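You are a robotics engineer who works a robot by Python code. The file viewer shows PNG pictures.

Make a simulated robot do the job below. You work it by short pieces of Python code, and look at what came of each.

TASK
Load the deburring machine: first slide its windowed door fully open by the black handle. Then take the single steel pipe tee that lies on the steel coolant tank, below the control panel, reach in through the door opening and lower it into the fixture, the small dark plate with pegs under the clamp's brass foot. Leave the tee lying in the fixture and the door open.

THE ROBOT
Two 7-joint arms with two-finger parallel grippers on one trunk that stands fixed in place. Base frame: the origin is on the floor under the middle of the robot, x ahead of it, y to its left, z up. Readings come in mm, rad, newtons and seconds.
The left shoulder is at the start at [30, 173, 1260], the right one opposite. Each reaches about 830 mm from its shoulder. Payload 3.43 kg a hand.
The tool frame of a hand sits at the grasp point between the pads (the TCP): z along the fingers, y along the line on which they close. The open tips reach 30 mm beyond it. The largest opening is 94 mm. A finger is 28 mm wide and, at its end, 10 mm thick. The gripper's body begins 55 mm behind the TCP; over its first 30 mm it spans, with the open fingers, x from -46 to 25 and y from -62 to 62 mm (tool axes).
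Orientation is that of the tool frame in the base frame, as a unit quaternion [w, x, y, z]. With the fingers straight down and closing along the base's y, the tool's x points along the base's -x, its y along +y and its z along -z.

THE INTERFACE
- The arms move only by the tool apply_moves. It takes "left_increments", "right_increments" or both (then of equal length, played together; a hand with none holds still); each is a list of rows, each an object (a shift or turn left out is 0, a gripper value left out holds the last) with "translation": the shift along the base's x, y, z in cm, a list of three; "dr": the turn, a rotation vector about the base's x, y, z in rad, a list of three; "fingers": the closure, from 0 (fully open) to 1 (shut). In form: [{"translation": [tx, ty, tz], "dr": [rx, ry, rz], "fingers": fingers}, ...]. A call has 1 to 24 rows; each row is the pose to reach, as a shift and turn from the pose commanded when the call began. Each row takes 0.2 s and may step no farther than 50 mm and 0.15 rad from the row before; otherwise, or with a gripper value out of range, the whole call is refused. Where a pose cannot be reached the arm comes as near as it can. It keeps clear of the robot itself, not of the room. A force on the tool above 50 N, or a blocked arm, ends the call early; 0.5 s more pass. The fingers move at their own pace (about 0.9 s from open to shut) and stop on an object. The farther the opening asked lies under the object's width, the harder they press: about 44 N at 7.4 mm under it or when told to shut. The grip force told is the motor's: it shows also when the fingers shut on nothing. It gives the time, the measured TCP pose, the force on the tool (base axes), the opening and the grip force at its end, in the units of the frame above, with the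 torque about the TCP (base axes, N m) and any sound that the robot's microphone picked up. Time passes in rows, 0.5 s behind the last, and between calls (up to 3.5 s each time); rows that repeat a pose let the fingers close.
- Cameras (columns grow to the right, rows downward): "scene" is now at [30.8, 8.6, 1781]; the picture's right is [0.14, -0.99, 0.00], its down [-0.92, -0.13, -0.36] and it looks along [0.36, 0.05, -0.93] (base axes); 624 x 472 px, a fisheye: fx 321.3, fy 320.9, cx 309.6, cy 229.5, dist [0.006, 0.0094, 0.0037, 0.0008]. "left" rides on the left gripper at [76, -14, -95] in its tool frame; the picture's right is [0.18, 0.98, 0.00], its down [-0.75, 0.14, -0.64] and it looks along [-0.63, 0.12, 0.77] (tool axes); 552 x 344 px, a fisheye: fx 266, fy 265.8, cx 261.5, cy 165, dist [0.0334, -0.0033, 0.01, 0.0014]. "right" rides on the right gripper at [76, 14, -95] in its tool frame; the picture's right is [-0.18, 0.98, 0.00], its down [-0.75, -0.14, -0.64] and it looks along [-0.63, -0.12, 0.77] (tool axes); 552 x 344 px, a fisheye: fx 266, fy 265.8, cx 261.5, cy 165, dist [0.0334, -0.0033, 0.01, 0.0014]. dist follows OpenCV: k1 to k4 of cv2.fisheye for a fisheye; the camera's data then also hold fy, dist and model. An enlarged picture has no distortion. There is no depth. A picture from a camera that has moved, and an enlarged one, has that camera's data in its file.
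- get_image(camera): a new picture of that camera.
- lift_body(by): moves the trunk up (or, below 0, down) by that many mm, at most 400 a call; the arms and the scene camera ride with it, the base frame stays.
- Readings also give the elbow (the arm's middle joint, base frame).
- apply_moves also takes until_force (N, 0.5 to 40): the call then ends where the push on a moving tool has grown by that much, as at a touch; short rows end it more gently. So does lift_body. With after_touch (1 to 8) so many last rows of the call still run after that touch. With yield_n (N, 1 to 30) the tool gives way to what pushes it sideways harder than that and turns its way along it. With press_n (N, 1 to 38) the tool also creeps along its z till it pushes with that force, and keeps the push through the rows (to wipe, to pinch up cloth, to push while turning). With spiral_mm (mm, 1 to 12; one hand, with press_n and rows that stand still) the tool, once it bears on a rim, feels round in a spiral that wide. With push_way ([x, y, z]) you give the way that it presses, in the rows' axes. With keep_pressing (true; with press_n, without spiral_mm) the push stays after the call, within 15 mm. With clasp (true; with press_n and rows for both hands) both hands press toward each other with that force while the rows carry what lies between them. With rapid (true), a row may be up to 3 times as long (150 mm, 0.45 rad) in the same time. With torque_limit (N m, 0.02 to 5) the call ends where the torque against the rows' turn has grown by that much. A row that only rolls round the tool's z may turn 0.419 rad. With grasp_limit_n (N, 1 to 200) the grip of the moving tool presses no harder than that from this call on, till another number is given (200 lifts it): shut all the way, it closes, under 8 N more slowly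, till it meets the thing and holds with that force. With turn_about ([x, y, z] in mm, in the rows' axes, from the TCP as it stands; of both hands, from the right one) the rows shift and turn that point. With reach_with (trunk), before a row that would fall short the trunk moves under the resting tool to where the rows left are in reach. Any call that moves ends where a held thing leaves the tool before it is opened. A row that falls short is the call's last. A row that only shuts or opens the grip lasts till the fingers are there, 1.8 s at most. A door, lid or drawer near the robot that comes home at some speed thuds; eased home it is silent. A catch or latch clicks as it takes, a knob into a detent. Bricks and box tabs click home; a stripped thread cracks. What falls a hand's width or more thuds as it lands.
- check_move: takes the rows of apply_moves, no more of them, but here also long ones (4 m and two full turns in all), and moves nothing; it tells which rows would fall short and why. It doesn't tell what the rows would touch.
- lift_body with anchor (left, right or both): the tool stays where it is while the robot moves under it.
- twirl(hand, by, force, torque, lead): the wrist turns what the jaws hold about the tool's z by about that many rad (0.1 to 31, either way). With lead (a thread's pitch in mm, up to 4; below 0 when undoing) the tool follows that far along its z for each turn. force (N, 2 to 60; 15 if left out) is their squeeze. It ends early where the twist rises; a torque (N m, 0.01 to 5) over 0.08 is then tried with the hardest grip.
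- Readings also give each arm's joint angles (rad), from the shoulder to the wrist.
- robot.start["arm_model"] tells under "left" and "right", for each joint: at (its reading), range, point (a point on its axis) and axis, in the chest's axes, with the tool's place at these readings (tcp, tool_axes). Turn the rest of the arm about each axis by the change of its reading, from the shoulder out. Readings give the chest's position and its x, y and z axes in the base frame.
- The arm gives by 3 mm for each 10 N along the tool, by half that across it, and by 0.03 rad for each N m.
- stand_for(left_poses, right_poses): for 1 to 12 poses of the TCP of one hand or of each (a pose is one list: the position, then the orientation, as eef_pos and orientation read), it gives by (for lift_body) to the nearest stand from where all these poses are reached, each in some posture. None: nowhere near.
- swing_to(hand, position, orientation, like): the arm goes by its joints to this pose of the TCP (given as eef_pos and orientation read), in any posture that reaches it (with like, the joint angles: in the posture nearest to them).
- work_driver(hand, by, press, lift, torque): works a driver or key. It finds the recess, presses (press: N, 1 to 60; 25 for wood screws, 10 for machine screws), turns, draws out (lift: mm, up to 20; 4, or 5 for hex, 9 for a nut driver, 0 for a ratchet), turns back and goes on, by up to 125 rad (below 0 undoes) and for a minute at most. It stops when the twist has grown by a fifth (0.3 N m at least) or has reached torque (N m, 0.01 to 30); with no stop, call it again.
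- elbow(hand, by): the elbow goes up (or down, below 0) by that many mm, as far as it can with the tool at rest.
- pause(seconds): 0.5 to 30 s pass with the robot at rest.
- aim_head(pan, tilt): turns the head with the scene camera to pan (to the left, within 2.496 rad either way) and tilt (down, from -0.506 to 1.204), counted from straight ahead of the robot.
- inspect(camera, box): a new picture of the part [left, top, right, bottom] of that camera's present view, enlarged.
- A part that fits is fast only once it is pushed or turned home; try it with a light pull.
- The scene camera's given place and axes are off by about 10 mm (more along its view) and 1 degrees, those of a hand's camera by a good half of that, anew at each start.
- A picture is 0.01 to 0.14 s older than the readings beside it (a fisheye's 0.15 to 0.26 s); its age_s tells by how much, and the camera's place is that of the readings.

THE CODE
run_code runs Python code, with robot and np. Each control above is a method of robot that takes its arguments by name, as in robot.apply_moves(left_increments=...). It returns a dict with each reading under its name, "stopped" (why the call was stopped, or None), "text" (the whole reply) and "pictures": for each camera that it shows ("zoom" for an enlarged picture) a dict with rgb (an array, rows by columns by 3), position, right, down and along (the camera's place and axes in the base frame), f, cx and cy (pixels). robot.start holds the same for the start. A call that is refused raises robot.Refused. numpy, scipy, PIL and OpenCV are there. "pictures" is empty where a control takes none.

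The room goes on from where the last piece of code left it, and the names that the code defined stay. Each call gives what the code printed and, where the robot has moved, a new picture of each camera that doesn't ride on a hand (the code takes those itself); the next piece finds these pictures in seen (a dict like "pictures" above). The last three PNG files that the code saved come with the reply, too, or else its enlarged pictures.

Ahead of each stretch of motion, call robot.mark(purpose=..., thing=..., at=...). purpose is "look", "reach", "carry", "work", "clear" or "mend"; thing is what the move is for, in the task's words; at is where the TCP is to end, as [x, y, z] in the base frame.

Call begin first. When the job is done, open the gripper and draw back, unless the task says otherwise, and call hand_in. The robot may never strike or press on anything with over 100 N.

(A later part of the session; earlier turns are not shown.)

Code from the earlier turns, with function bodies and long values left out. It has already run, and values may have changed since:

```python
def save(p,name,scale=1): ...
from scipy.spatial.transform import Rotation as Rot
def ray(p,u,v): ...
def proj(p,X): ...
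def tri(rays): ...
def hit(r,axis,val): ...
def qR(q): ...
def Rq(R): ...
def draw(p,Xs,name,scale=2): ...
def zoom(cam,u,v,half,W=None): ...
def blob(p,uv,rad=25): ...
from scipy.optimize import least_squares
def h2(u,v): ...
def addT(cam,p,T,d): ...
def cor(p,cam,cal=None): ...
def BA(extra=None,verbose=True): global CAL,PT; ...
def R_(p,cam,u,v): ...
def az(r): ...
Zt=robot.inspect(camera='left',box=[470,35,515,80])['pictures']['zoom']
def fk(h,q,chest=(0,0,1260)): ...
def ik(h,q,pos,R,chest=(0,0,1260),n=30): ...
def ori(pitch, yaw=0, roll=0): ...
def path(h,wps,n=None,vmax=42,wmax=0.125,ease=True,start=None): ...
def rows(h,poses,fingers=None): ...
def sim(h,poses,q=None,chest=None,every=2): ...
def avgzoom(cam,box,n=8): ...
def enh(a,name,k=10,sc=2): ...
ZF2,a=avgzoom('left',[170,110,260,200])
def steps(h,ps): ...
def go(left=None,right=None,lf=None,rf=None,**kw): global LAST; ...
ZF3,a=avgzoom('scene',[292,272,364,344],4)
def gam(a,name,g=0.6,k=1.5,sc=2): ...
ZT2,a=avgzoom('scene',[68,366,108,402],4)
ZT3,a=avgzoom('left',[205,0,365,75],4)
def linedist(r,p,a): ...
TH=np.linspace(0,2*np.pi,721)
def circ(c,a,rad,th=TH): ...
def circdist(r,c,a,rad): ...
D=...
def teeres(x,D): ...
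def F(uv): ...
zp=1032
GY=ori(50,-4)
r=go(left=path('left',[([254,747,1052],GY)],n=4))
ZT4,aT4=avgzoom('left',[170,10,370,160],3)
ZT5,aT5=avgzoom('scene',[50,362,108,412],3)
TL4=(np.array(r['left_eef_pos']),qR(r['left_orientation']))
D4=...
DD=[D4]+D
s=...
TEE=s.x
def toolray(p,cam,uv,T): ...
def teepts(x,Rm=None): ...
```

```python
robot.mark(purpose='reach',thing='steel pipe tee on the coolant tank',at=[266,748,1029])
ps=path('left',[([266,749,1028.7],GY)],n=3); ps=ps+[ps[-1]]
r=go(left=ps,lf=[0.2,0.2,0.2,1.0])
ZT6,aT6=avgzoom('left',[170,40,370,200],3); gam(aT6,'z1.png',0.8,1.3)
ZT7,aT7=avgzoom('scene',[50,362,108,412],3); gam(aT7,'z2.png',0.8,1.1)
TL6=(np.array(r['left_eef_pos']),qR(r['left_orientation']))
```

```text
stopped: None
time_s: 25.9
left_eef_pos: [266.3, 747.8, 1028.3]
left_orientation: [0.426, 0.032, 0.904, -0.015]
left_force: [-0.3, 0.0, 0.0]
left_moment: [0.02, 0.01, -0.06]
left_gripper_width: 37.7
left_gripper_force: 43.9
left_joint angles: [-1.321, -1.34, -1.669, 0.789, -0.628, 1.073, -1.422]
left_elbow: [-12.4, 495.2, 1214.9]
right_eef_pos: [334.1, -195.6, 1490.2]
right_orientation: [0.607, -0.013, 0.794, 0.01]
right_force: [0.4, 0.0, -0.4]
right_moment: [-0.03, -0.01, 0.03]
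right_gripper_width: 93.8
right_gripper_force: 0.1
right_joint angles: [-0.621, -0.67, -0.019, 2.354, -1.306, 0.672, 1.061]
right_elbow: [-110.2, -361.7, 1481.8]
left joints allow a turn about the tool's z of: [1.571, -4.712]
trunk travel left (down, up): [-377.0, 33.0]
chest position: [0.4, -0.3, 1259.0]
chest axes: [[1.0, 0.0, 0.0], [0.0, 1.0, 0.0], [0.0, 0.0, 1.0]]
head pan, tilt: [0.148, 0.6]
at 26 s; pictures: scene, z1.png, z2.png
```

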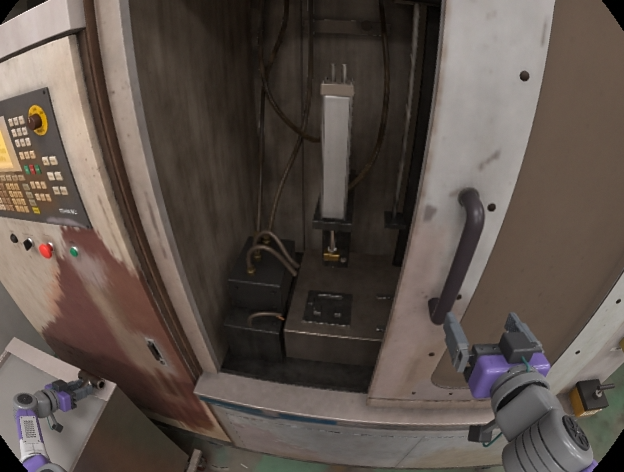

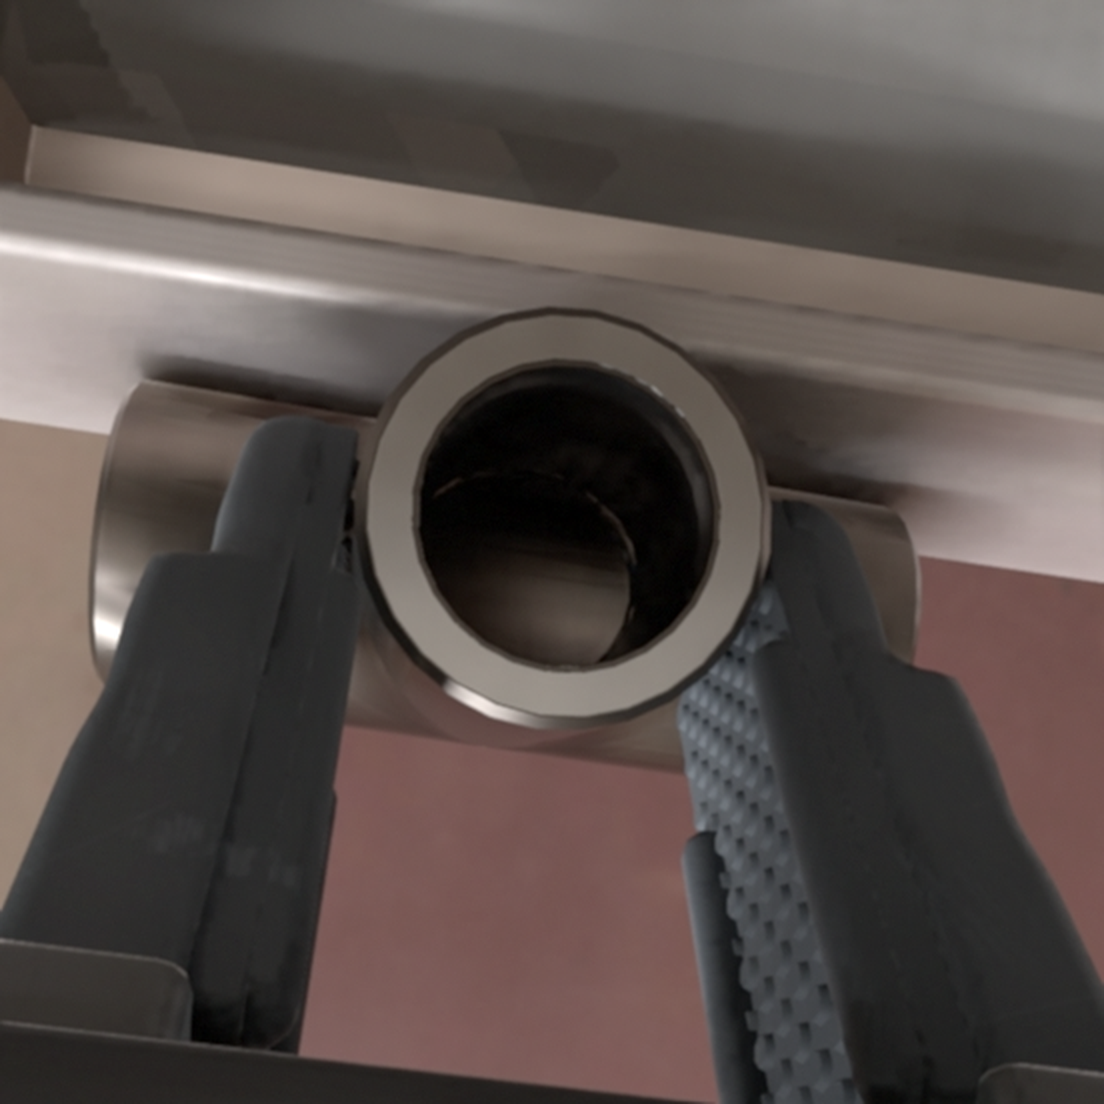

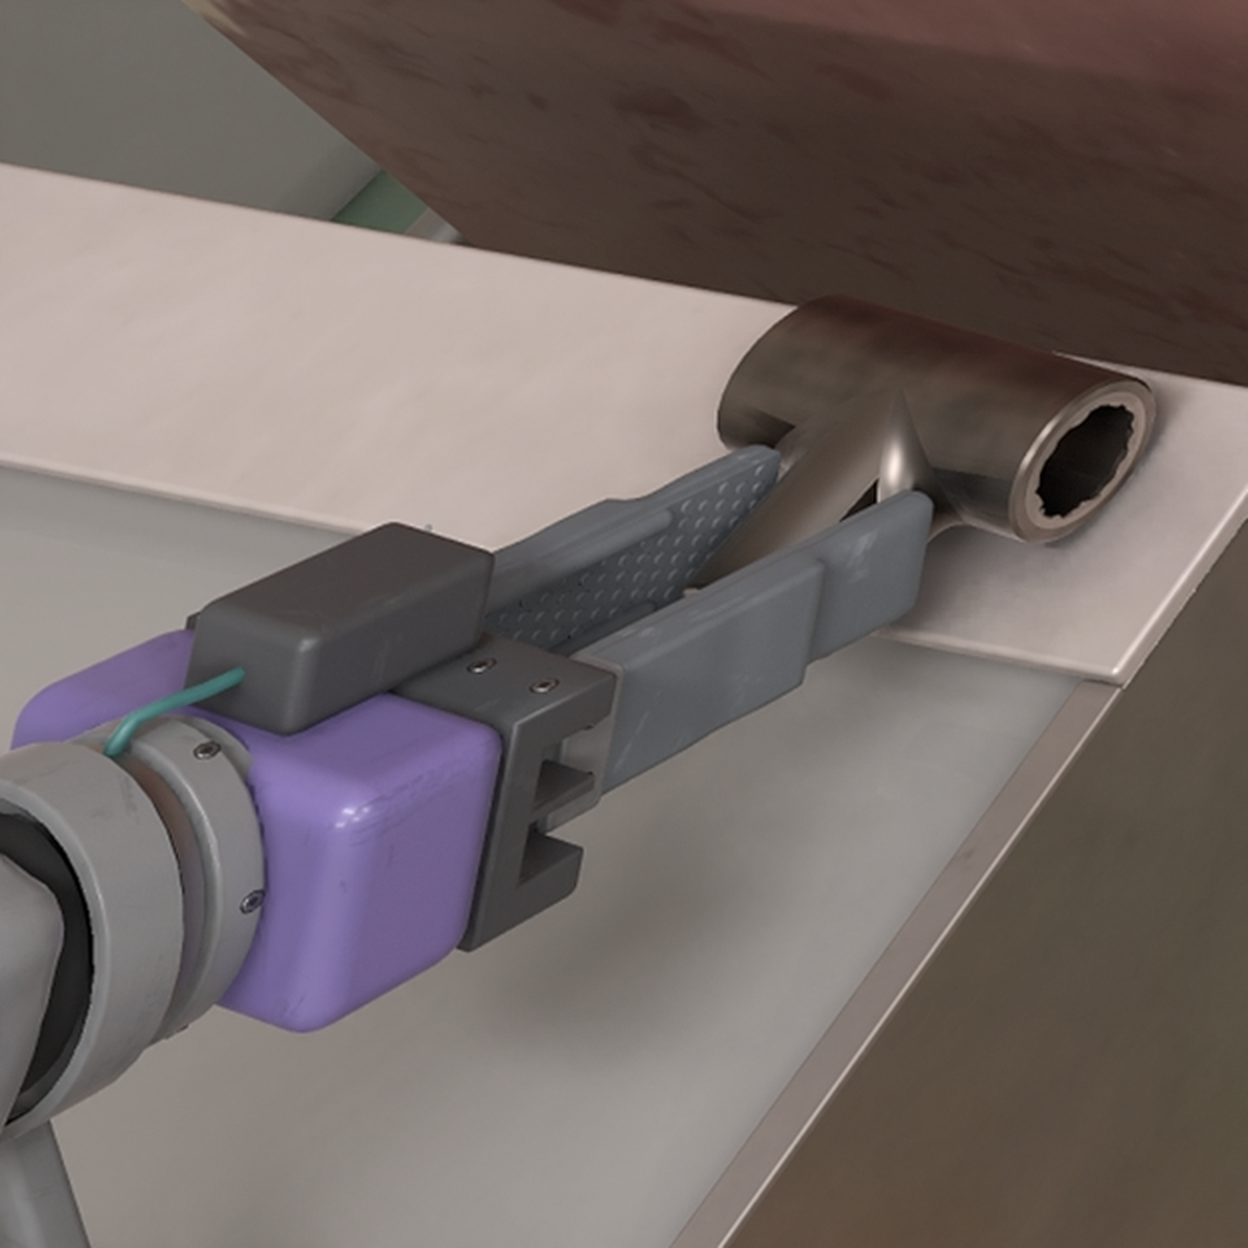

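```python
robot.mark(purpose='carry',thing='steel pipe tee',at=[266,746,1060])
r=go(left=[(np.array([266,749-dy,1028.7+dz]),GY) for dy,dz in [(0,3),(0,10),(1,21),(3,31)]])
ZT8,aT8=avgzoom('left',[170,40,370,200],3); gam(aT8,'z1.png',0.8,1.3)
ZT9,aT9=avgzoom('scene',[50,362,108,412],3); gam(aT9,'z2.png',0.8,1.1)
ZO,aO=avgzoom('scene',[160,190,420,420],3); gam(aO,'z3.png',0.7,1.3)
```

```text
stopped: None
time_s: 27.9
left_eef_pos: [264.6, 745.7, 1058.9]
left_orientation: [0.421, 0.033, 0.906, -0.016]
left_force: [1.0, -0.1, -5.5]
left_moment: [0.02, 0.2, -0.01]
left_gripper_width: 37.7
left_gripper_force: 43.6
left_joint angles: [-1.279, -1.281, -1.656, 0.869, -0.623, 1.068, -1.36]
left_elbow: [-26.2, 494.6, 1238.6]
right_eef_pos: [334.0, -195.5, 1490.9]
right_orientation: [0.607, -0.014, 0.795, 0.011]
right_force: [-0.1, 0.7, 0.3]
right_moment: [-0.01, -0.01, 0.01]
right_gripper_width: 93.8
right_gripper_force: 0.1
right_joint angles: [-0.621, -0.67, -0.019, 2.354, -1.306, 0.672, 1.061]
right_elbow: [-110.2, -361.7, 1481.8]
left joints allow a turn about the tool's z of: [1.745, -4.712]
trunk travel left (down, up): [-377.0, 33.0]
chest position: [0.6, 0.2, 1259.0]
chest axes: [[1.0, 0.0, -0.0002], [0.0, 1.0, -0.0005], [0.0002, 0.0005, 1.0]]
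head pan, tilt: [0.148, 0.6]
at 28 s; pictures: scene, z1.png, z2.png, z3.png
```

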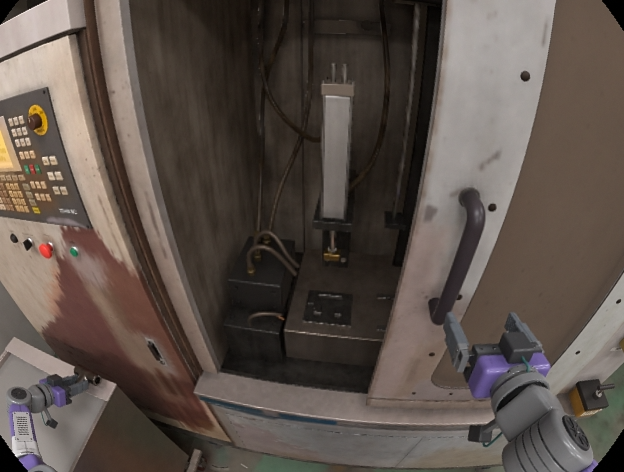

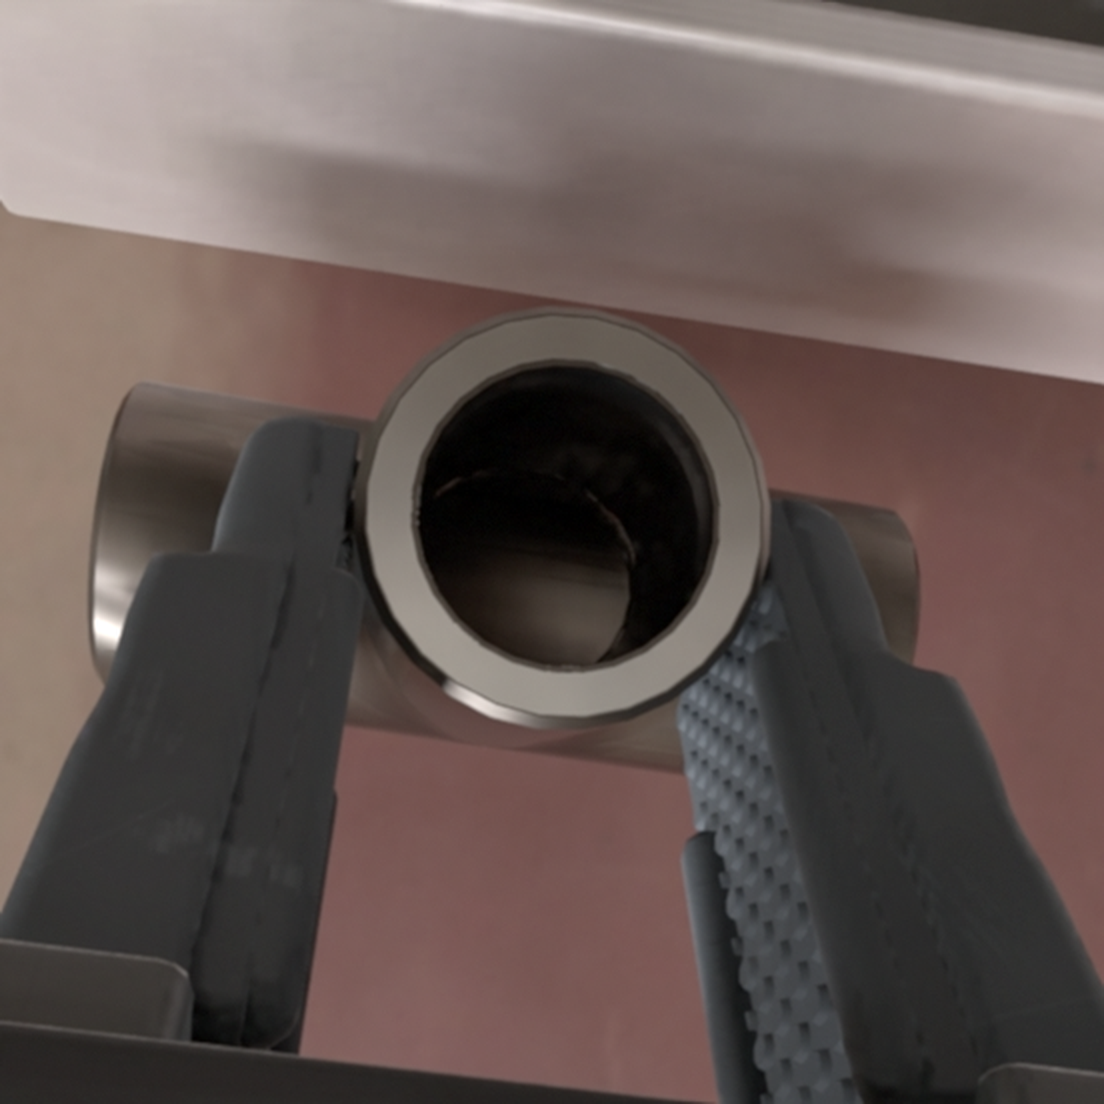

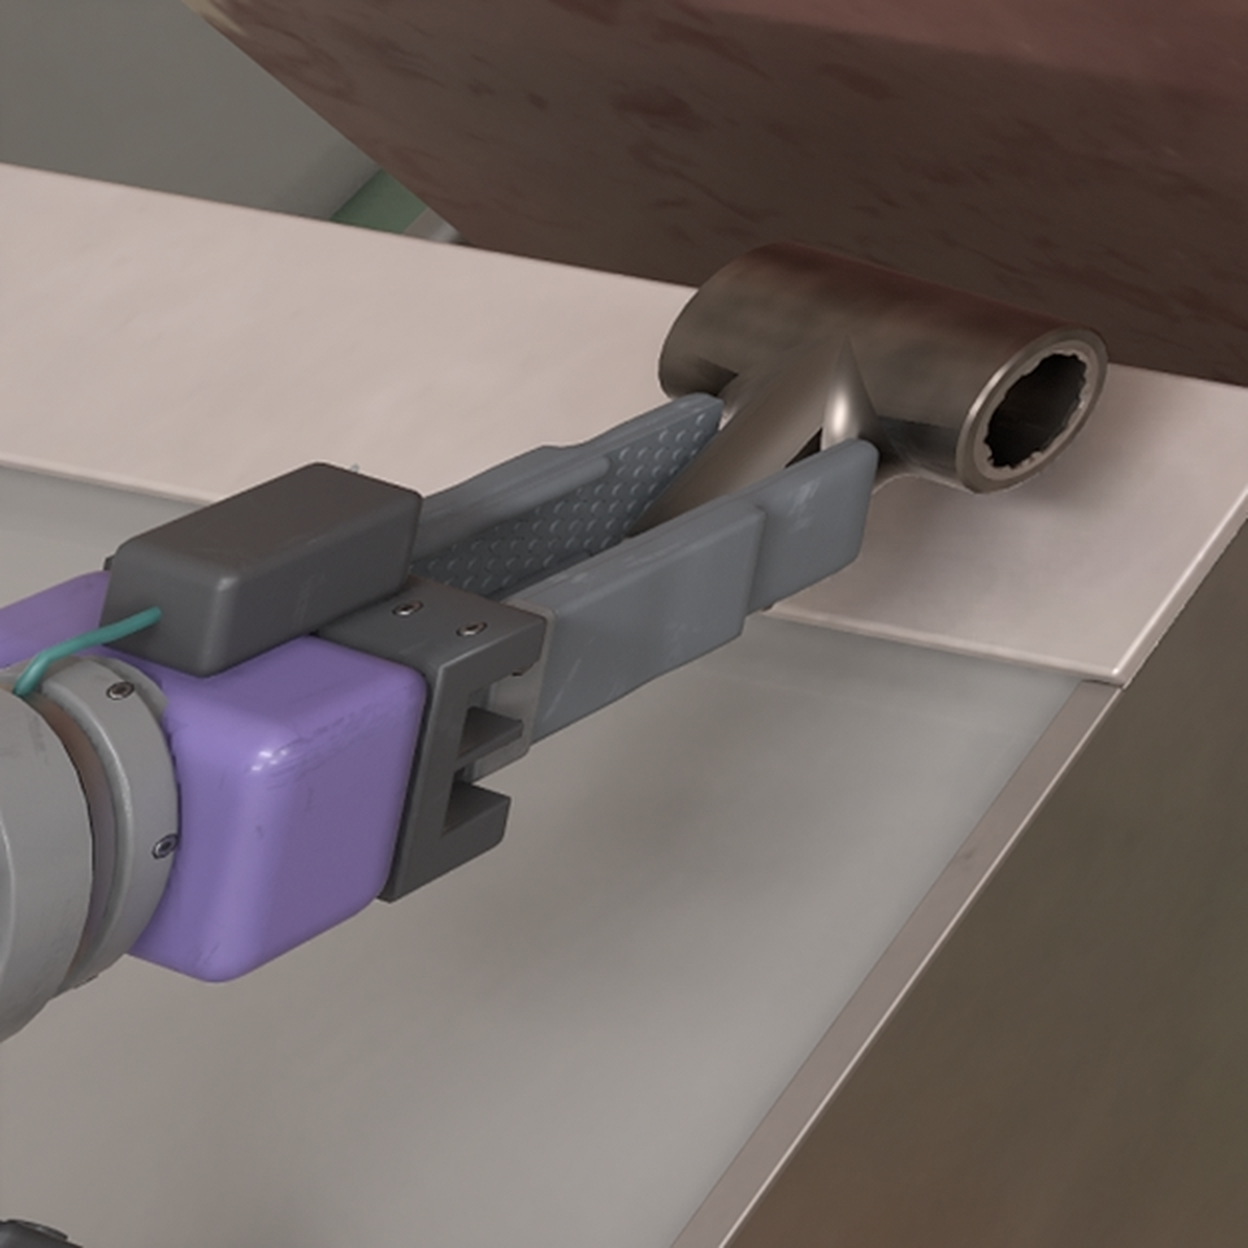

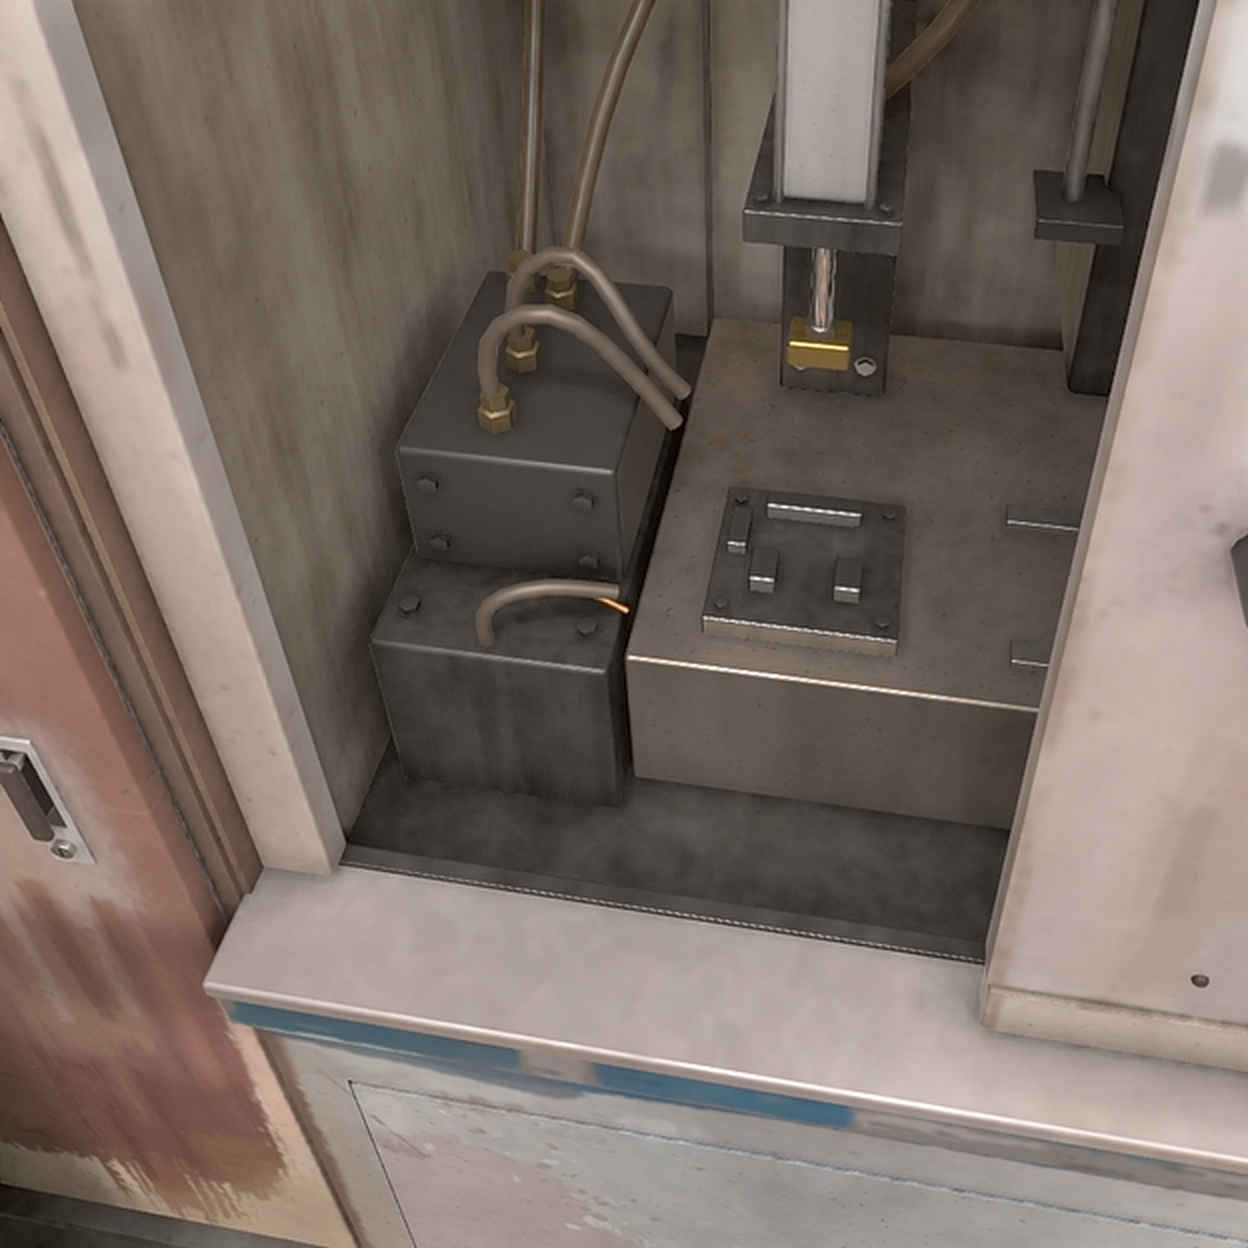

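```python
print('opening',[hit(R_(ZO,'scene',*h2(*uv)),2,922) for uv in [(330,873),(265,866),(982,1025),(205,987),(985,962)]])
print('foot',hit(R_(ZO,'scene',*h2(818,368)),0,752),'bracket',hit(R_(ZO,'scene',*h2(820,247)),0,730))
# tee in tool frame
TeeT=TL6[1].inv().apply(TEE[:3]-TL6[0]); TeeR=TL6[1].inv()*Rot.from_euler('z',TEE[3]); print(TeeT)
pc=path('left',[([300,530,1185],ori(40,-4)),([355,300,1255],ori(32,-4)),([480,150,1240],ori(38,-2)),([685,60,1125],ori(50,0))],n=24)
print(steps('left',pc))
q=sim('left',pc,every=1)
print([int(np.linalg.norm(p-R.apply([0,0,205])-[30,173,1260])) for p,R in pc])
print(robot.check_move(left_increments=rows('left',pc))['text'])
```

```text
opening [array([503.799, 381.167, 922.   ]), array([501.716, 430.586, 922.   ]), array([470.109, -89.063, 922.   ]), array([416.081, 433.515, 922.   ]), array([511.17 , -91.501, 922.   ])]
foot [ 752.      58.066 1236.248] bracket [ 730.      59.074 1357.814]
[-15.629  -0.026  52.819]
(np.float64(42.650352984776816), 0.03805091224650067)
0 [ 268.  732. 1070.] [-1.22 -1.24 -1.66  1.   -0.63  1.01 -1.3 ] 0.0 elb [ -41.  490. 1251.] wr [ 112.  743. 1203.]
1 [ 271.  705. 1089.] [-1.13 -1.17 -1.66  1.22 -0.63  0.92 -1.19] 0.0 elb [ -64.  483. 1277.] wr [ 119.  715. 1226.]
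2 [ 276.  669. 1112.] [-1.04 -1.08 -1.64  1.43 -0.63  0.83 -1.08] 0.0 elb [ -82.  473. 1310.] wr [ 128.  679. 1254.]
3 [ 282.  633. 1134.] [-0.97 -0.98 -1.62  1.61 -0.63  0.75 -0.97] 0.0 elb [ -92.  462. 1345.] wr [ 138.  643. 1280.]
4 [ 288.  596. 1155.] [-0.9  -0.87 -1.58  1.76 -0.62  0.68 -0.88] 0.0 elb [ -95.  448. 1379.] wr [ 149.  606. 1305.]
5 [ 295.  558. 1173.] [-0.83 -0.77 -1.52  1.9  -0.6   0.62 -0.79] 0.0 elb [ -93.  431. 1413.] wr [ 160.  567. 1327.]
6 [ 302.  519. 1189.] [-0.76 -0.67 -1.44  2.01 -0.57  0.57 -0.7 ] 0.0 elb [ -87.  412. 1445.] wr [ 172.  528. 1347.]
7 [ 309.  480. 1205.] [-0.67 -0.57 -1.31  2.12 -0.54  0.53 -0.61] 0.0 elb [ -80.  391. 1473.] wr [ 183.  489. 1366.]
8 [ 317.  441. 1221.] [-0.55 -0.5  -1.14  2.2  -0.51  0.5  -0.52] 0.0 elb [ -72.  369. 1497.] wr [ 194.  450. 1385.]
9 [ 325.  402. 1235.] [-0.43 -0.44 -0.94  2.27 -0.5   0.5  -0.4 ] 0.0 elb [ -64.  348. 1516.] wr [ 206.  410. 1402.]
10 [ 335.  362. 1246.] [-0.34 -0.39 -0.73  2.32 -0.52  0.5  -0.25] 0.0 elb [ -55.  331. 1529.] wr [ 220.  370. 1416.]
11 [ 347.  322. 1254.] [-0.27 -0.34 -0.54  2.34 -0.54  0.51 -0.07] 0.0 elb [ -41.  318. 1541.] wr [ 236.  330. 1426.]
12 [ 363.  283. 1255.] [-0.23 -0.27 -0.38  2.36 -0.6   0.48  0.12] 0.0 elb [ -20.  307. 1550.] wr [ 253.  290. 1427.]
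13 [ 385.  246. 1253.] [-0.19 -0.19 -0.24  2.36 -0.7   0.42  0.35] 0.0 elb [   7.  297. 1558.] wr [ 271.  253. 1423.]
14 [ 412.  213. 1250.] [-0.16 -0.08 -0.11  2.33 -0.86  0.39  0.61] 0.0 elb [  40.  287. 1563.] wr [ 294.  219. 1418.]
15 [ 441.  182. 1246.] [-0.17  0.04 -0.04  2.27 -1.03  0.39  0.86] 0.0 elb [  77.  277. 1563.] wr [ 319.  188. 1411.]
16 [ 473.  155. 1241.] [-0.21  0.16 -0.01  2.19 -1.17  0.4   1.05] 0.0 elb [ 114.  265. 1559.] wr [ 348.  159. 1403.]
17 [ 508.  131. 1233.] [-0.26  0.28 -0.03  2.1  -1.32  0.4   1.24] 0.0 elb [ 150.  248. 1551.] wr [ 377.  135. 1390.]
18 [ 542.  111. 1218.] [-0.3   0.41 -0.06  2.   -1.47  0.39  1.41] 0.0 elb [ 185.  228. 1539.] wr [ 405.  114. 1371.]
19 [ 576.   93. 1200.] [-0.32  0.54 -0.09  1.9  -1.61  0.37  1.57] 0.0 elb [ 217.  207. 1522.] wr [ 434.   96. 1347.]
20 [ 610.   79. 1178.] [-0.32  0.67 -0.11  1.78 -1.73  0.37  1.7 ] 0.0 elb [ 248.  188. 1500.] wr [ 463.   81. 1321.]
21 [ 644.   68. 1155.] [-0.31  0.8  -0.11  1.64 -1.82  0.36  1.79] 0.0 elb [ 275.  172. 1472.] wr [ 492.   69. 1292.]
22 [ 671.   62. 1135.] [-0.29  0.9  -0.11  1.52 -1.86  0.35  1.82] 0.0 elb [ 296.  162. 1446.] wr [ 516.   62. 1269.]
23 [ 685.   60. 1125.] [-0.28  0.96 -0.11  1.46 -1.87  0.35  1.83] 0.0 elb [ 305.  157. 1432.] wr [ 528.   60. 1257.]
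[578, 550, 515, 482, 450, 420, 392, 366, 345, 327, 314, 307, 302, 301, 310, 326, 348, 372, 395, 420, 446, 474, 498, 510]
every row is in reach
at 28 s; pictures: scene
```

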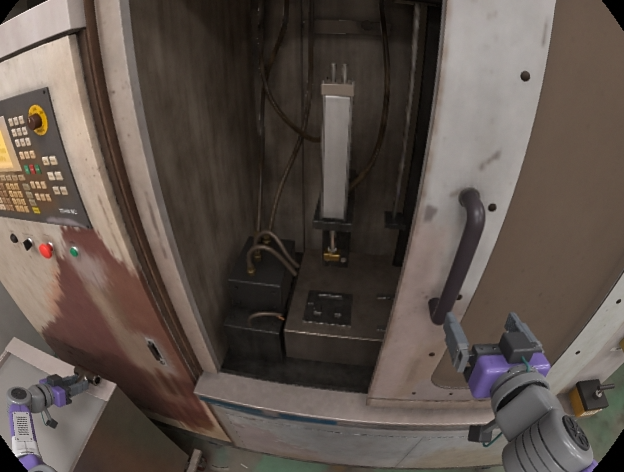

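```python
robot.mark(purpose='carry',thing='steel pipe tee to the fixture',at=[685,60,1125])
r=go(left=pc)
TLa=(np.array(r['left_eef_pos']),qR(r['left_orientation']))
ZA,aA=avgzoom('left',[170,40,370,200],3); gam(aA,'z1.png',0.7,1.5)
ZB,aB=avgzoom('left',[150,0,420,120],4); gam(aB,'z2.png',0.7,1.5)
ZC,aC=avgzoom('scene',[280,250,380,350],4); gam(aC,'z3.png',0.7,1.3)
```

```text
stopped: None
time_s: 33.4
left_eef_pos: [685.1, 60.6, 1123.2]
left_orientation: [0.424, 0.001, 0.906, -0.002]
left_force: [0.3, -0.3, -5.2]
left_moment: [0.02, 0.22, 0.0]
left_gripper_width: 37.7
left_gripper_force: 43.8
left_joint angles: [-0.274, 0.963, -0.105, 1.463, -1.92, 0.346, 1.876]
left_elbow: [306.3, 156.8, 1433.0]
right_eef_pos: [335.3, -195.5, 1489.1]
right_orientation: [0.607, -0.015, 0.795, 0.011]
right_force: [-0.8, 0.3, -0.1]
right_moment: [0.03, -0.05, 0.0]
right_gripper_width: 93.8
right_gripper_force: 0.0
right_joint angles: [-0.621, -0.67, -0.019, 2.356, -1.307, 0.67, 1.063]
right_elbow: [-112.7, -360.2, 1483.4]
left joints allow a turn about the tool's z of: [6.109, -2.269]
trunk travel left (down, up): [-377.0, 33.0]
chest position: [0.8, -0.2, 1259.5]
chest axes: [[1.0, 0.0, -0.0003], [0.0, 1.0, -0.0001], [0.0003, 0.0001, 1.0]]
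head pan, tilt: [0.148, 0.6]
at 33 s; pictures: scene, z1.png, z2.png, z3.png
```

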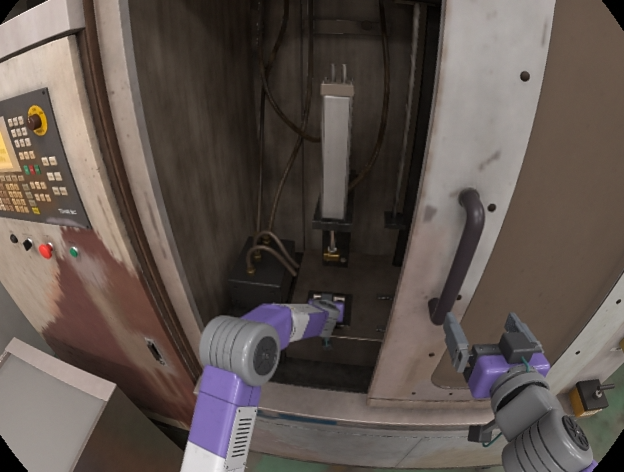

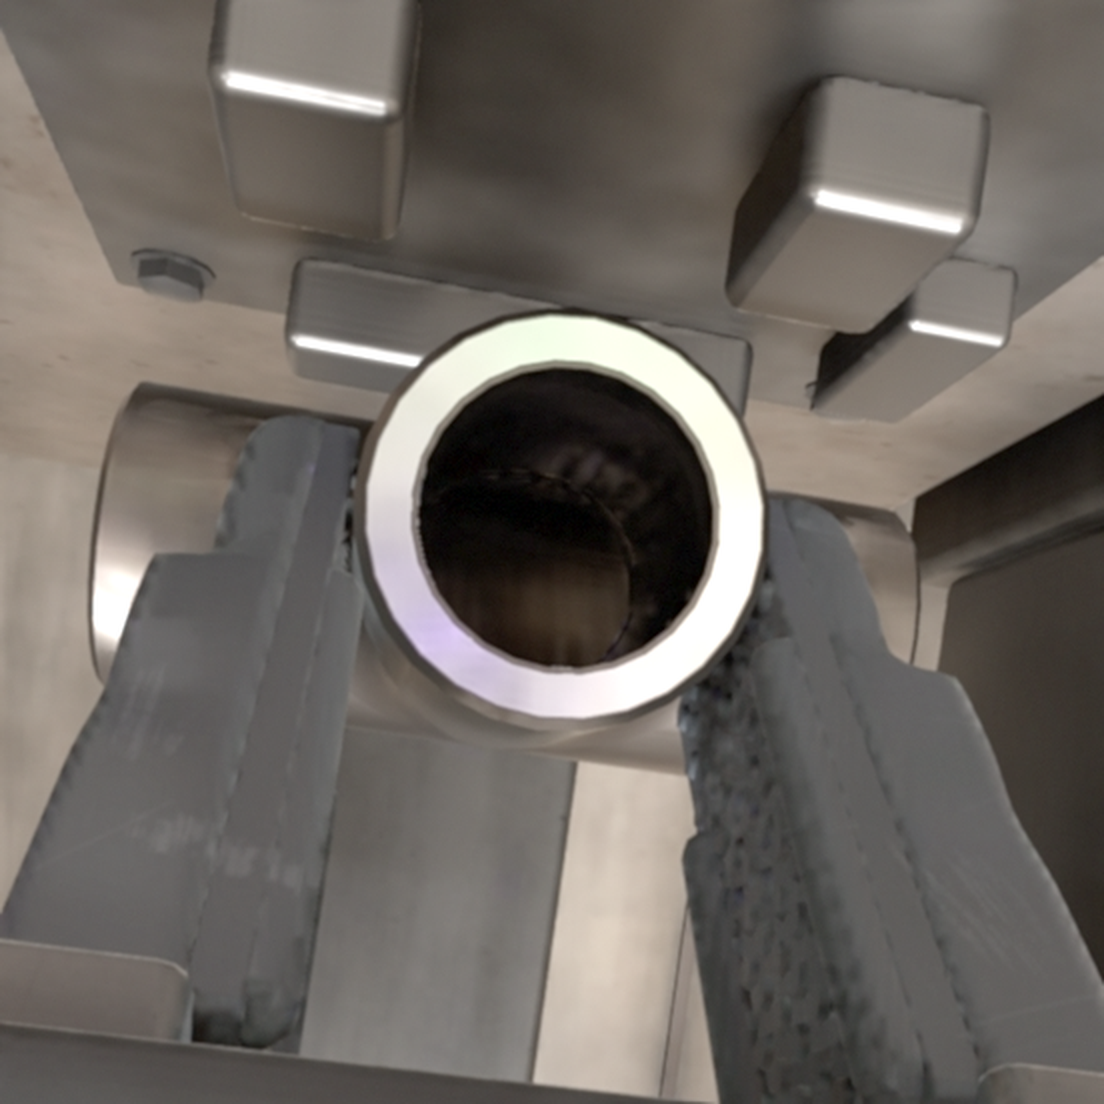

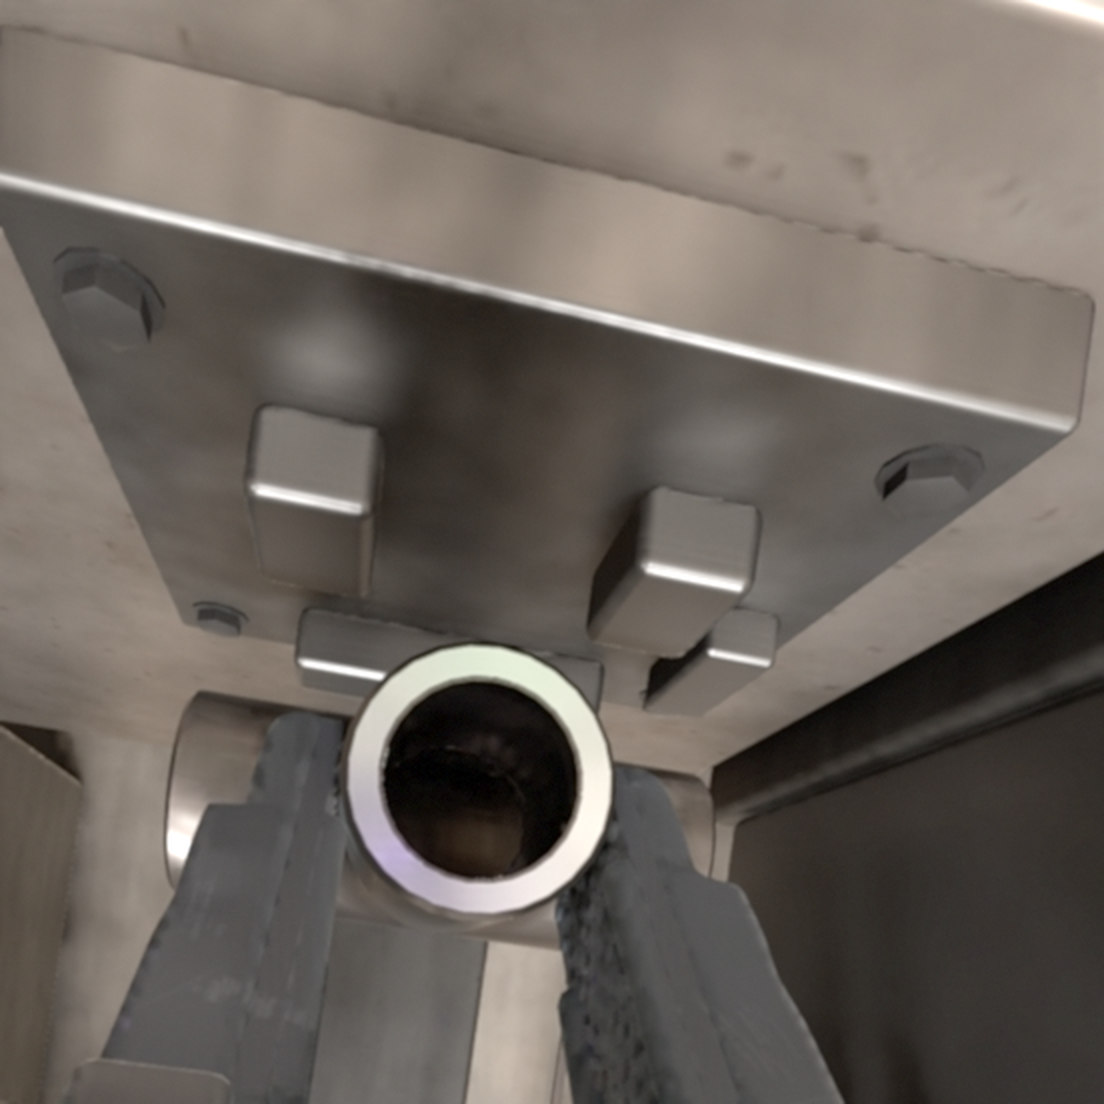

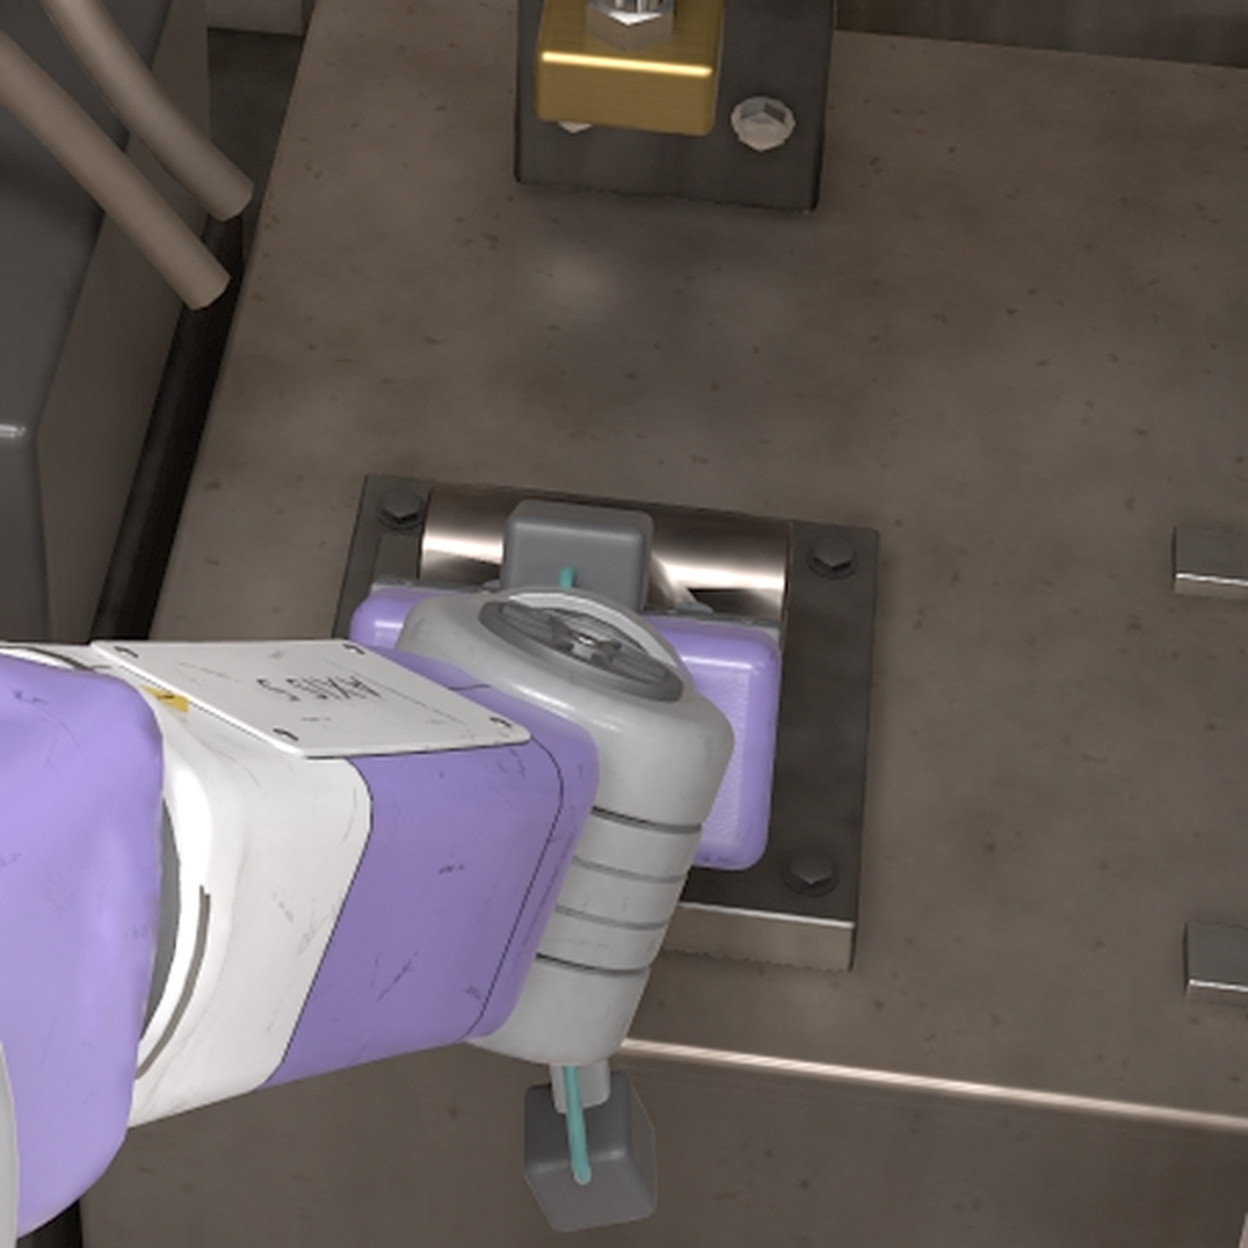

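```python
def A(uv): return R_(ZA,'left',*h2(*uv))
for n,a,b in [('pegL l',(411,661),(963,226)),('pegL r',(499,671),(816,198)),('pegR l',(723,698),(386,108)),('pegR r',(811,707),(224,79)),('stop l',(332,534),(1002,342)),('stop r',(395,540),(911,325)),('back r',(819,433),(294,340)),('pegL far',(472,553),(800,322)),('pegR far',(778,588),(315,231)),('pegL base',(450,712),(905,90)),('plate BR',(981,400),(117,282)),('back base r',(812,476),(303,259)),('back base l',(478,442),(746,340))]:
    print(n,tri([F(a),A(b)]))
print('plate FL',tri([F((241,805)),R_(ZB,'left',*h2(1070,425))]))
def tee_now(T):
    c=T[0]+T[1].apply(TeeT); Rr=T[1]*TeeR
    x=TEE.copy(); x[:4]=0
    return c,Rr,c+Rr.apply(teepts(x))
c,Rr,pp=tee_now(TLa); print(c,Rr.as_euler('xyz',degrees=True))
draw(cor(ZA,'left'),pp,'z1.png'); draw(cor(ZC,'scene'),pp,'z2.png')
```

```text
pegL l (array([ 704.349,   99.468, 1060.647]), [0.5300850105162447, 0.5300850105163172])
pegL r (array([ 702.289,   81.571, 1062.381]), [0.49536216433767527, 0.4953621643377401])
pegR l (array([ 704.205,   35.82 , 1060.546]), [1.4977303140804368, 1.4977303140804221])
pegR r (array([ 706.728,   18.34 , 1058.935]), [2.4282107306131526, 2.4282107306132446])
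stop l (array([ 739.376,  121.615, 1056.963]), [0.5508817121890475, 0.5508817121890586])
stop r (array([ 738.93 ,  108.11 , 1057.444]), [0.12814931121308548, 0.12814931121300294])
back r (array([ 781.776,   21.843, 1059.461]), [2.3688509858394577, 2.3688509858395075])
pegL far (array([ 733.301,   91.006, 1062.294]), [0.2554647261265289, 0.255464726126488])
pegR far (array([ 734.896,   27.226, 1061.216]), [2.0737392293863253, 2.0737392293863])
pegL base (array([ 701.95 ,   90.524, 1049.049]), [0.8202168987592976, 0.8202168987594345])
plate BR (array([ 811.98 ,  -13.603, 1044.35 ]), [2.7231000616177368, 2.723100061617777])
back base r (array([ 780.089,   22.118, 1047.243]), [1.86191767500071, 1.8619176750007407])
back base l (array([ 777.302,   95.258, 1048.558]), [0.37759621368189944, 0.3775962136819548])
plate FL (array([ 677.536,  131.045, 1043.288]), [1.5343130118969401, 1.534313011896945])
[ 735.668   60.336 1101.361] [-0.168  0.304 -0.298]
at 33 s; pictures: z1.png, z2.png
```

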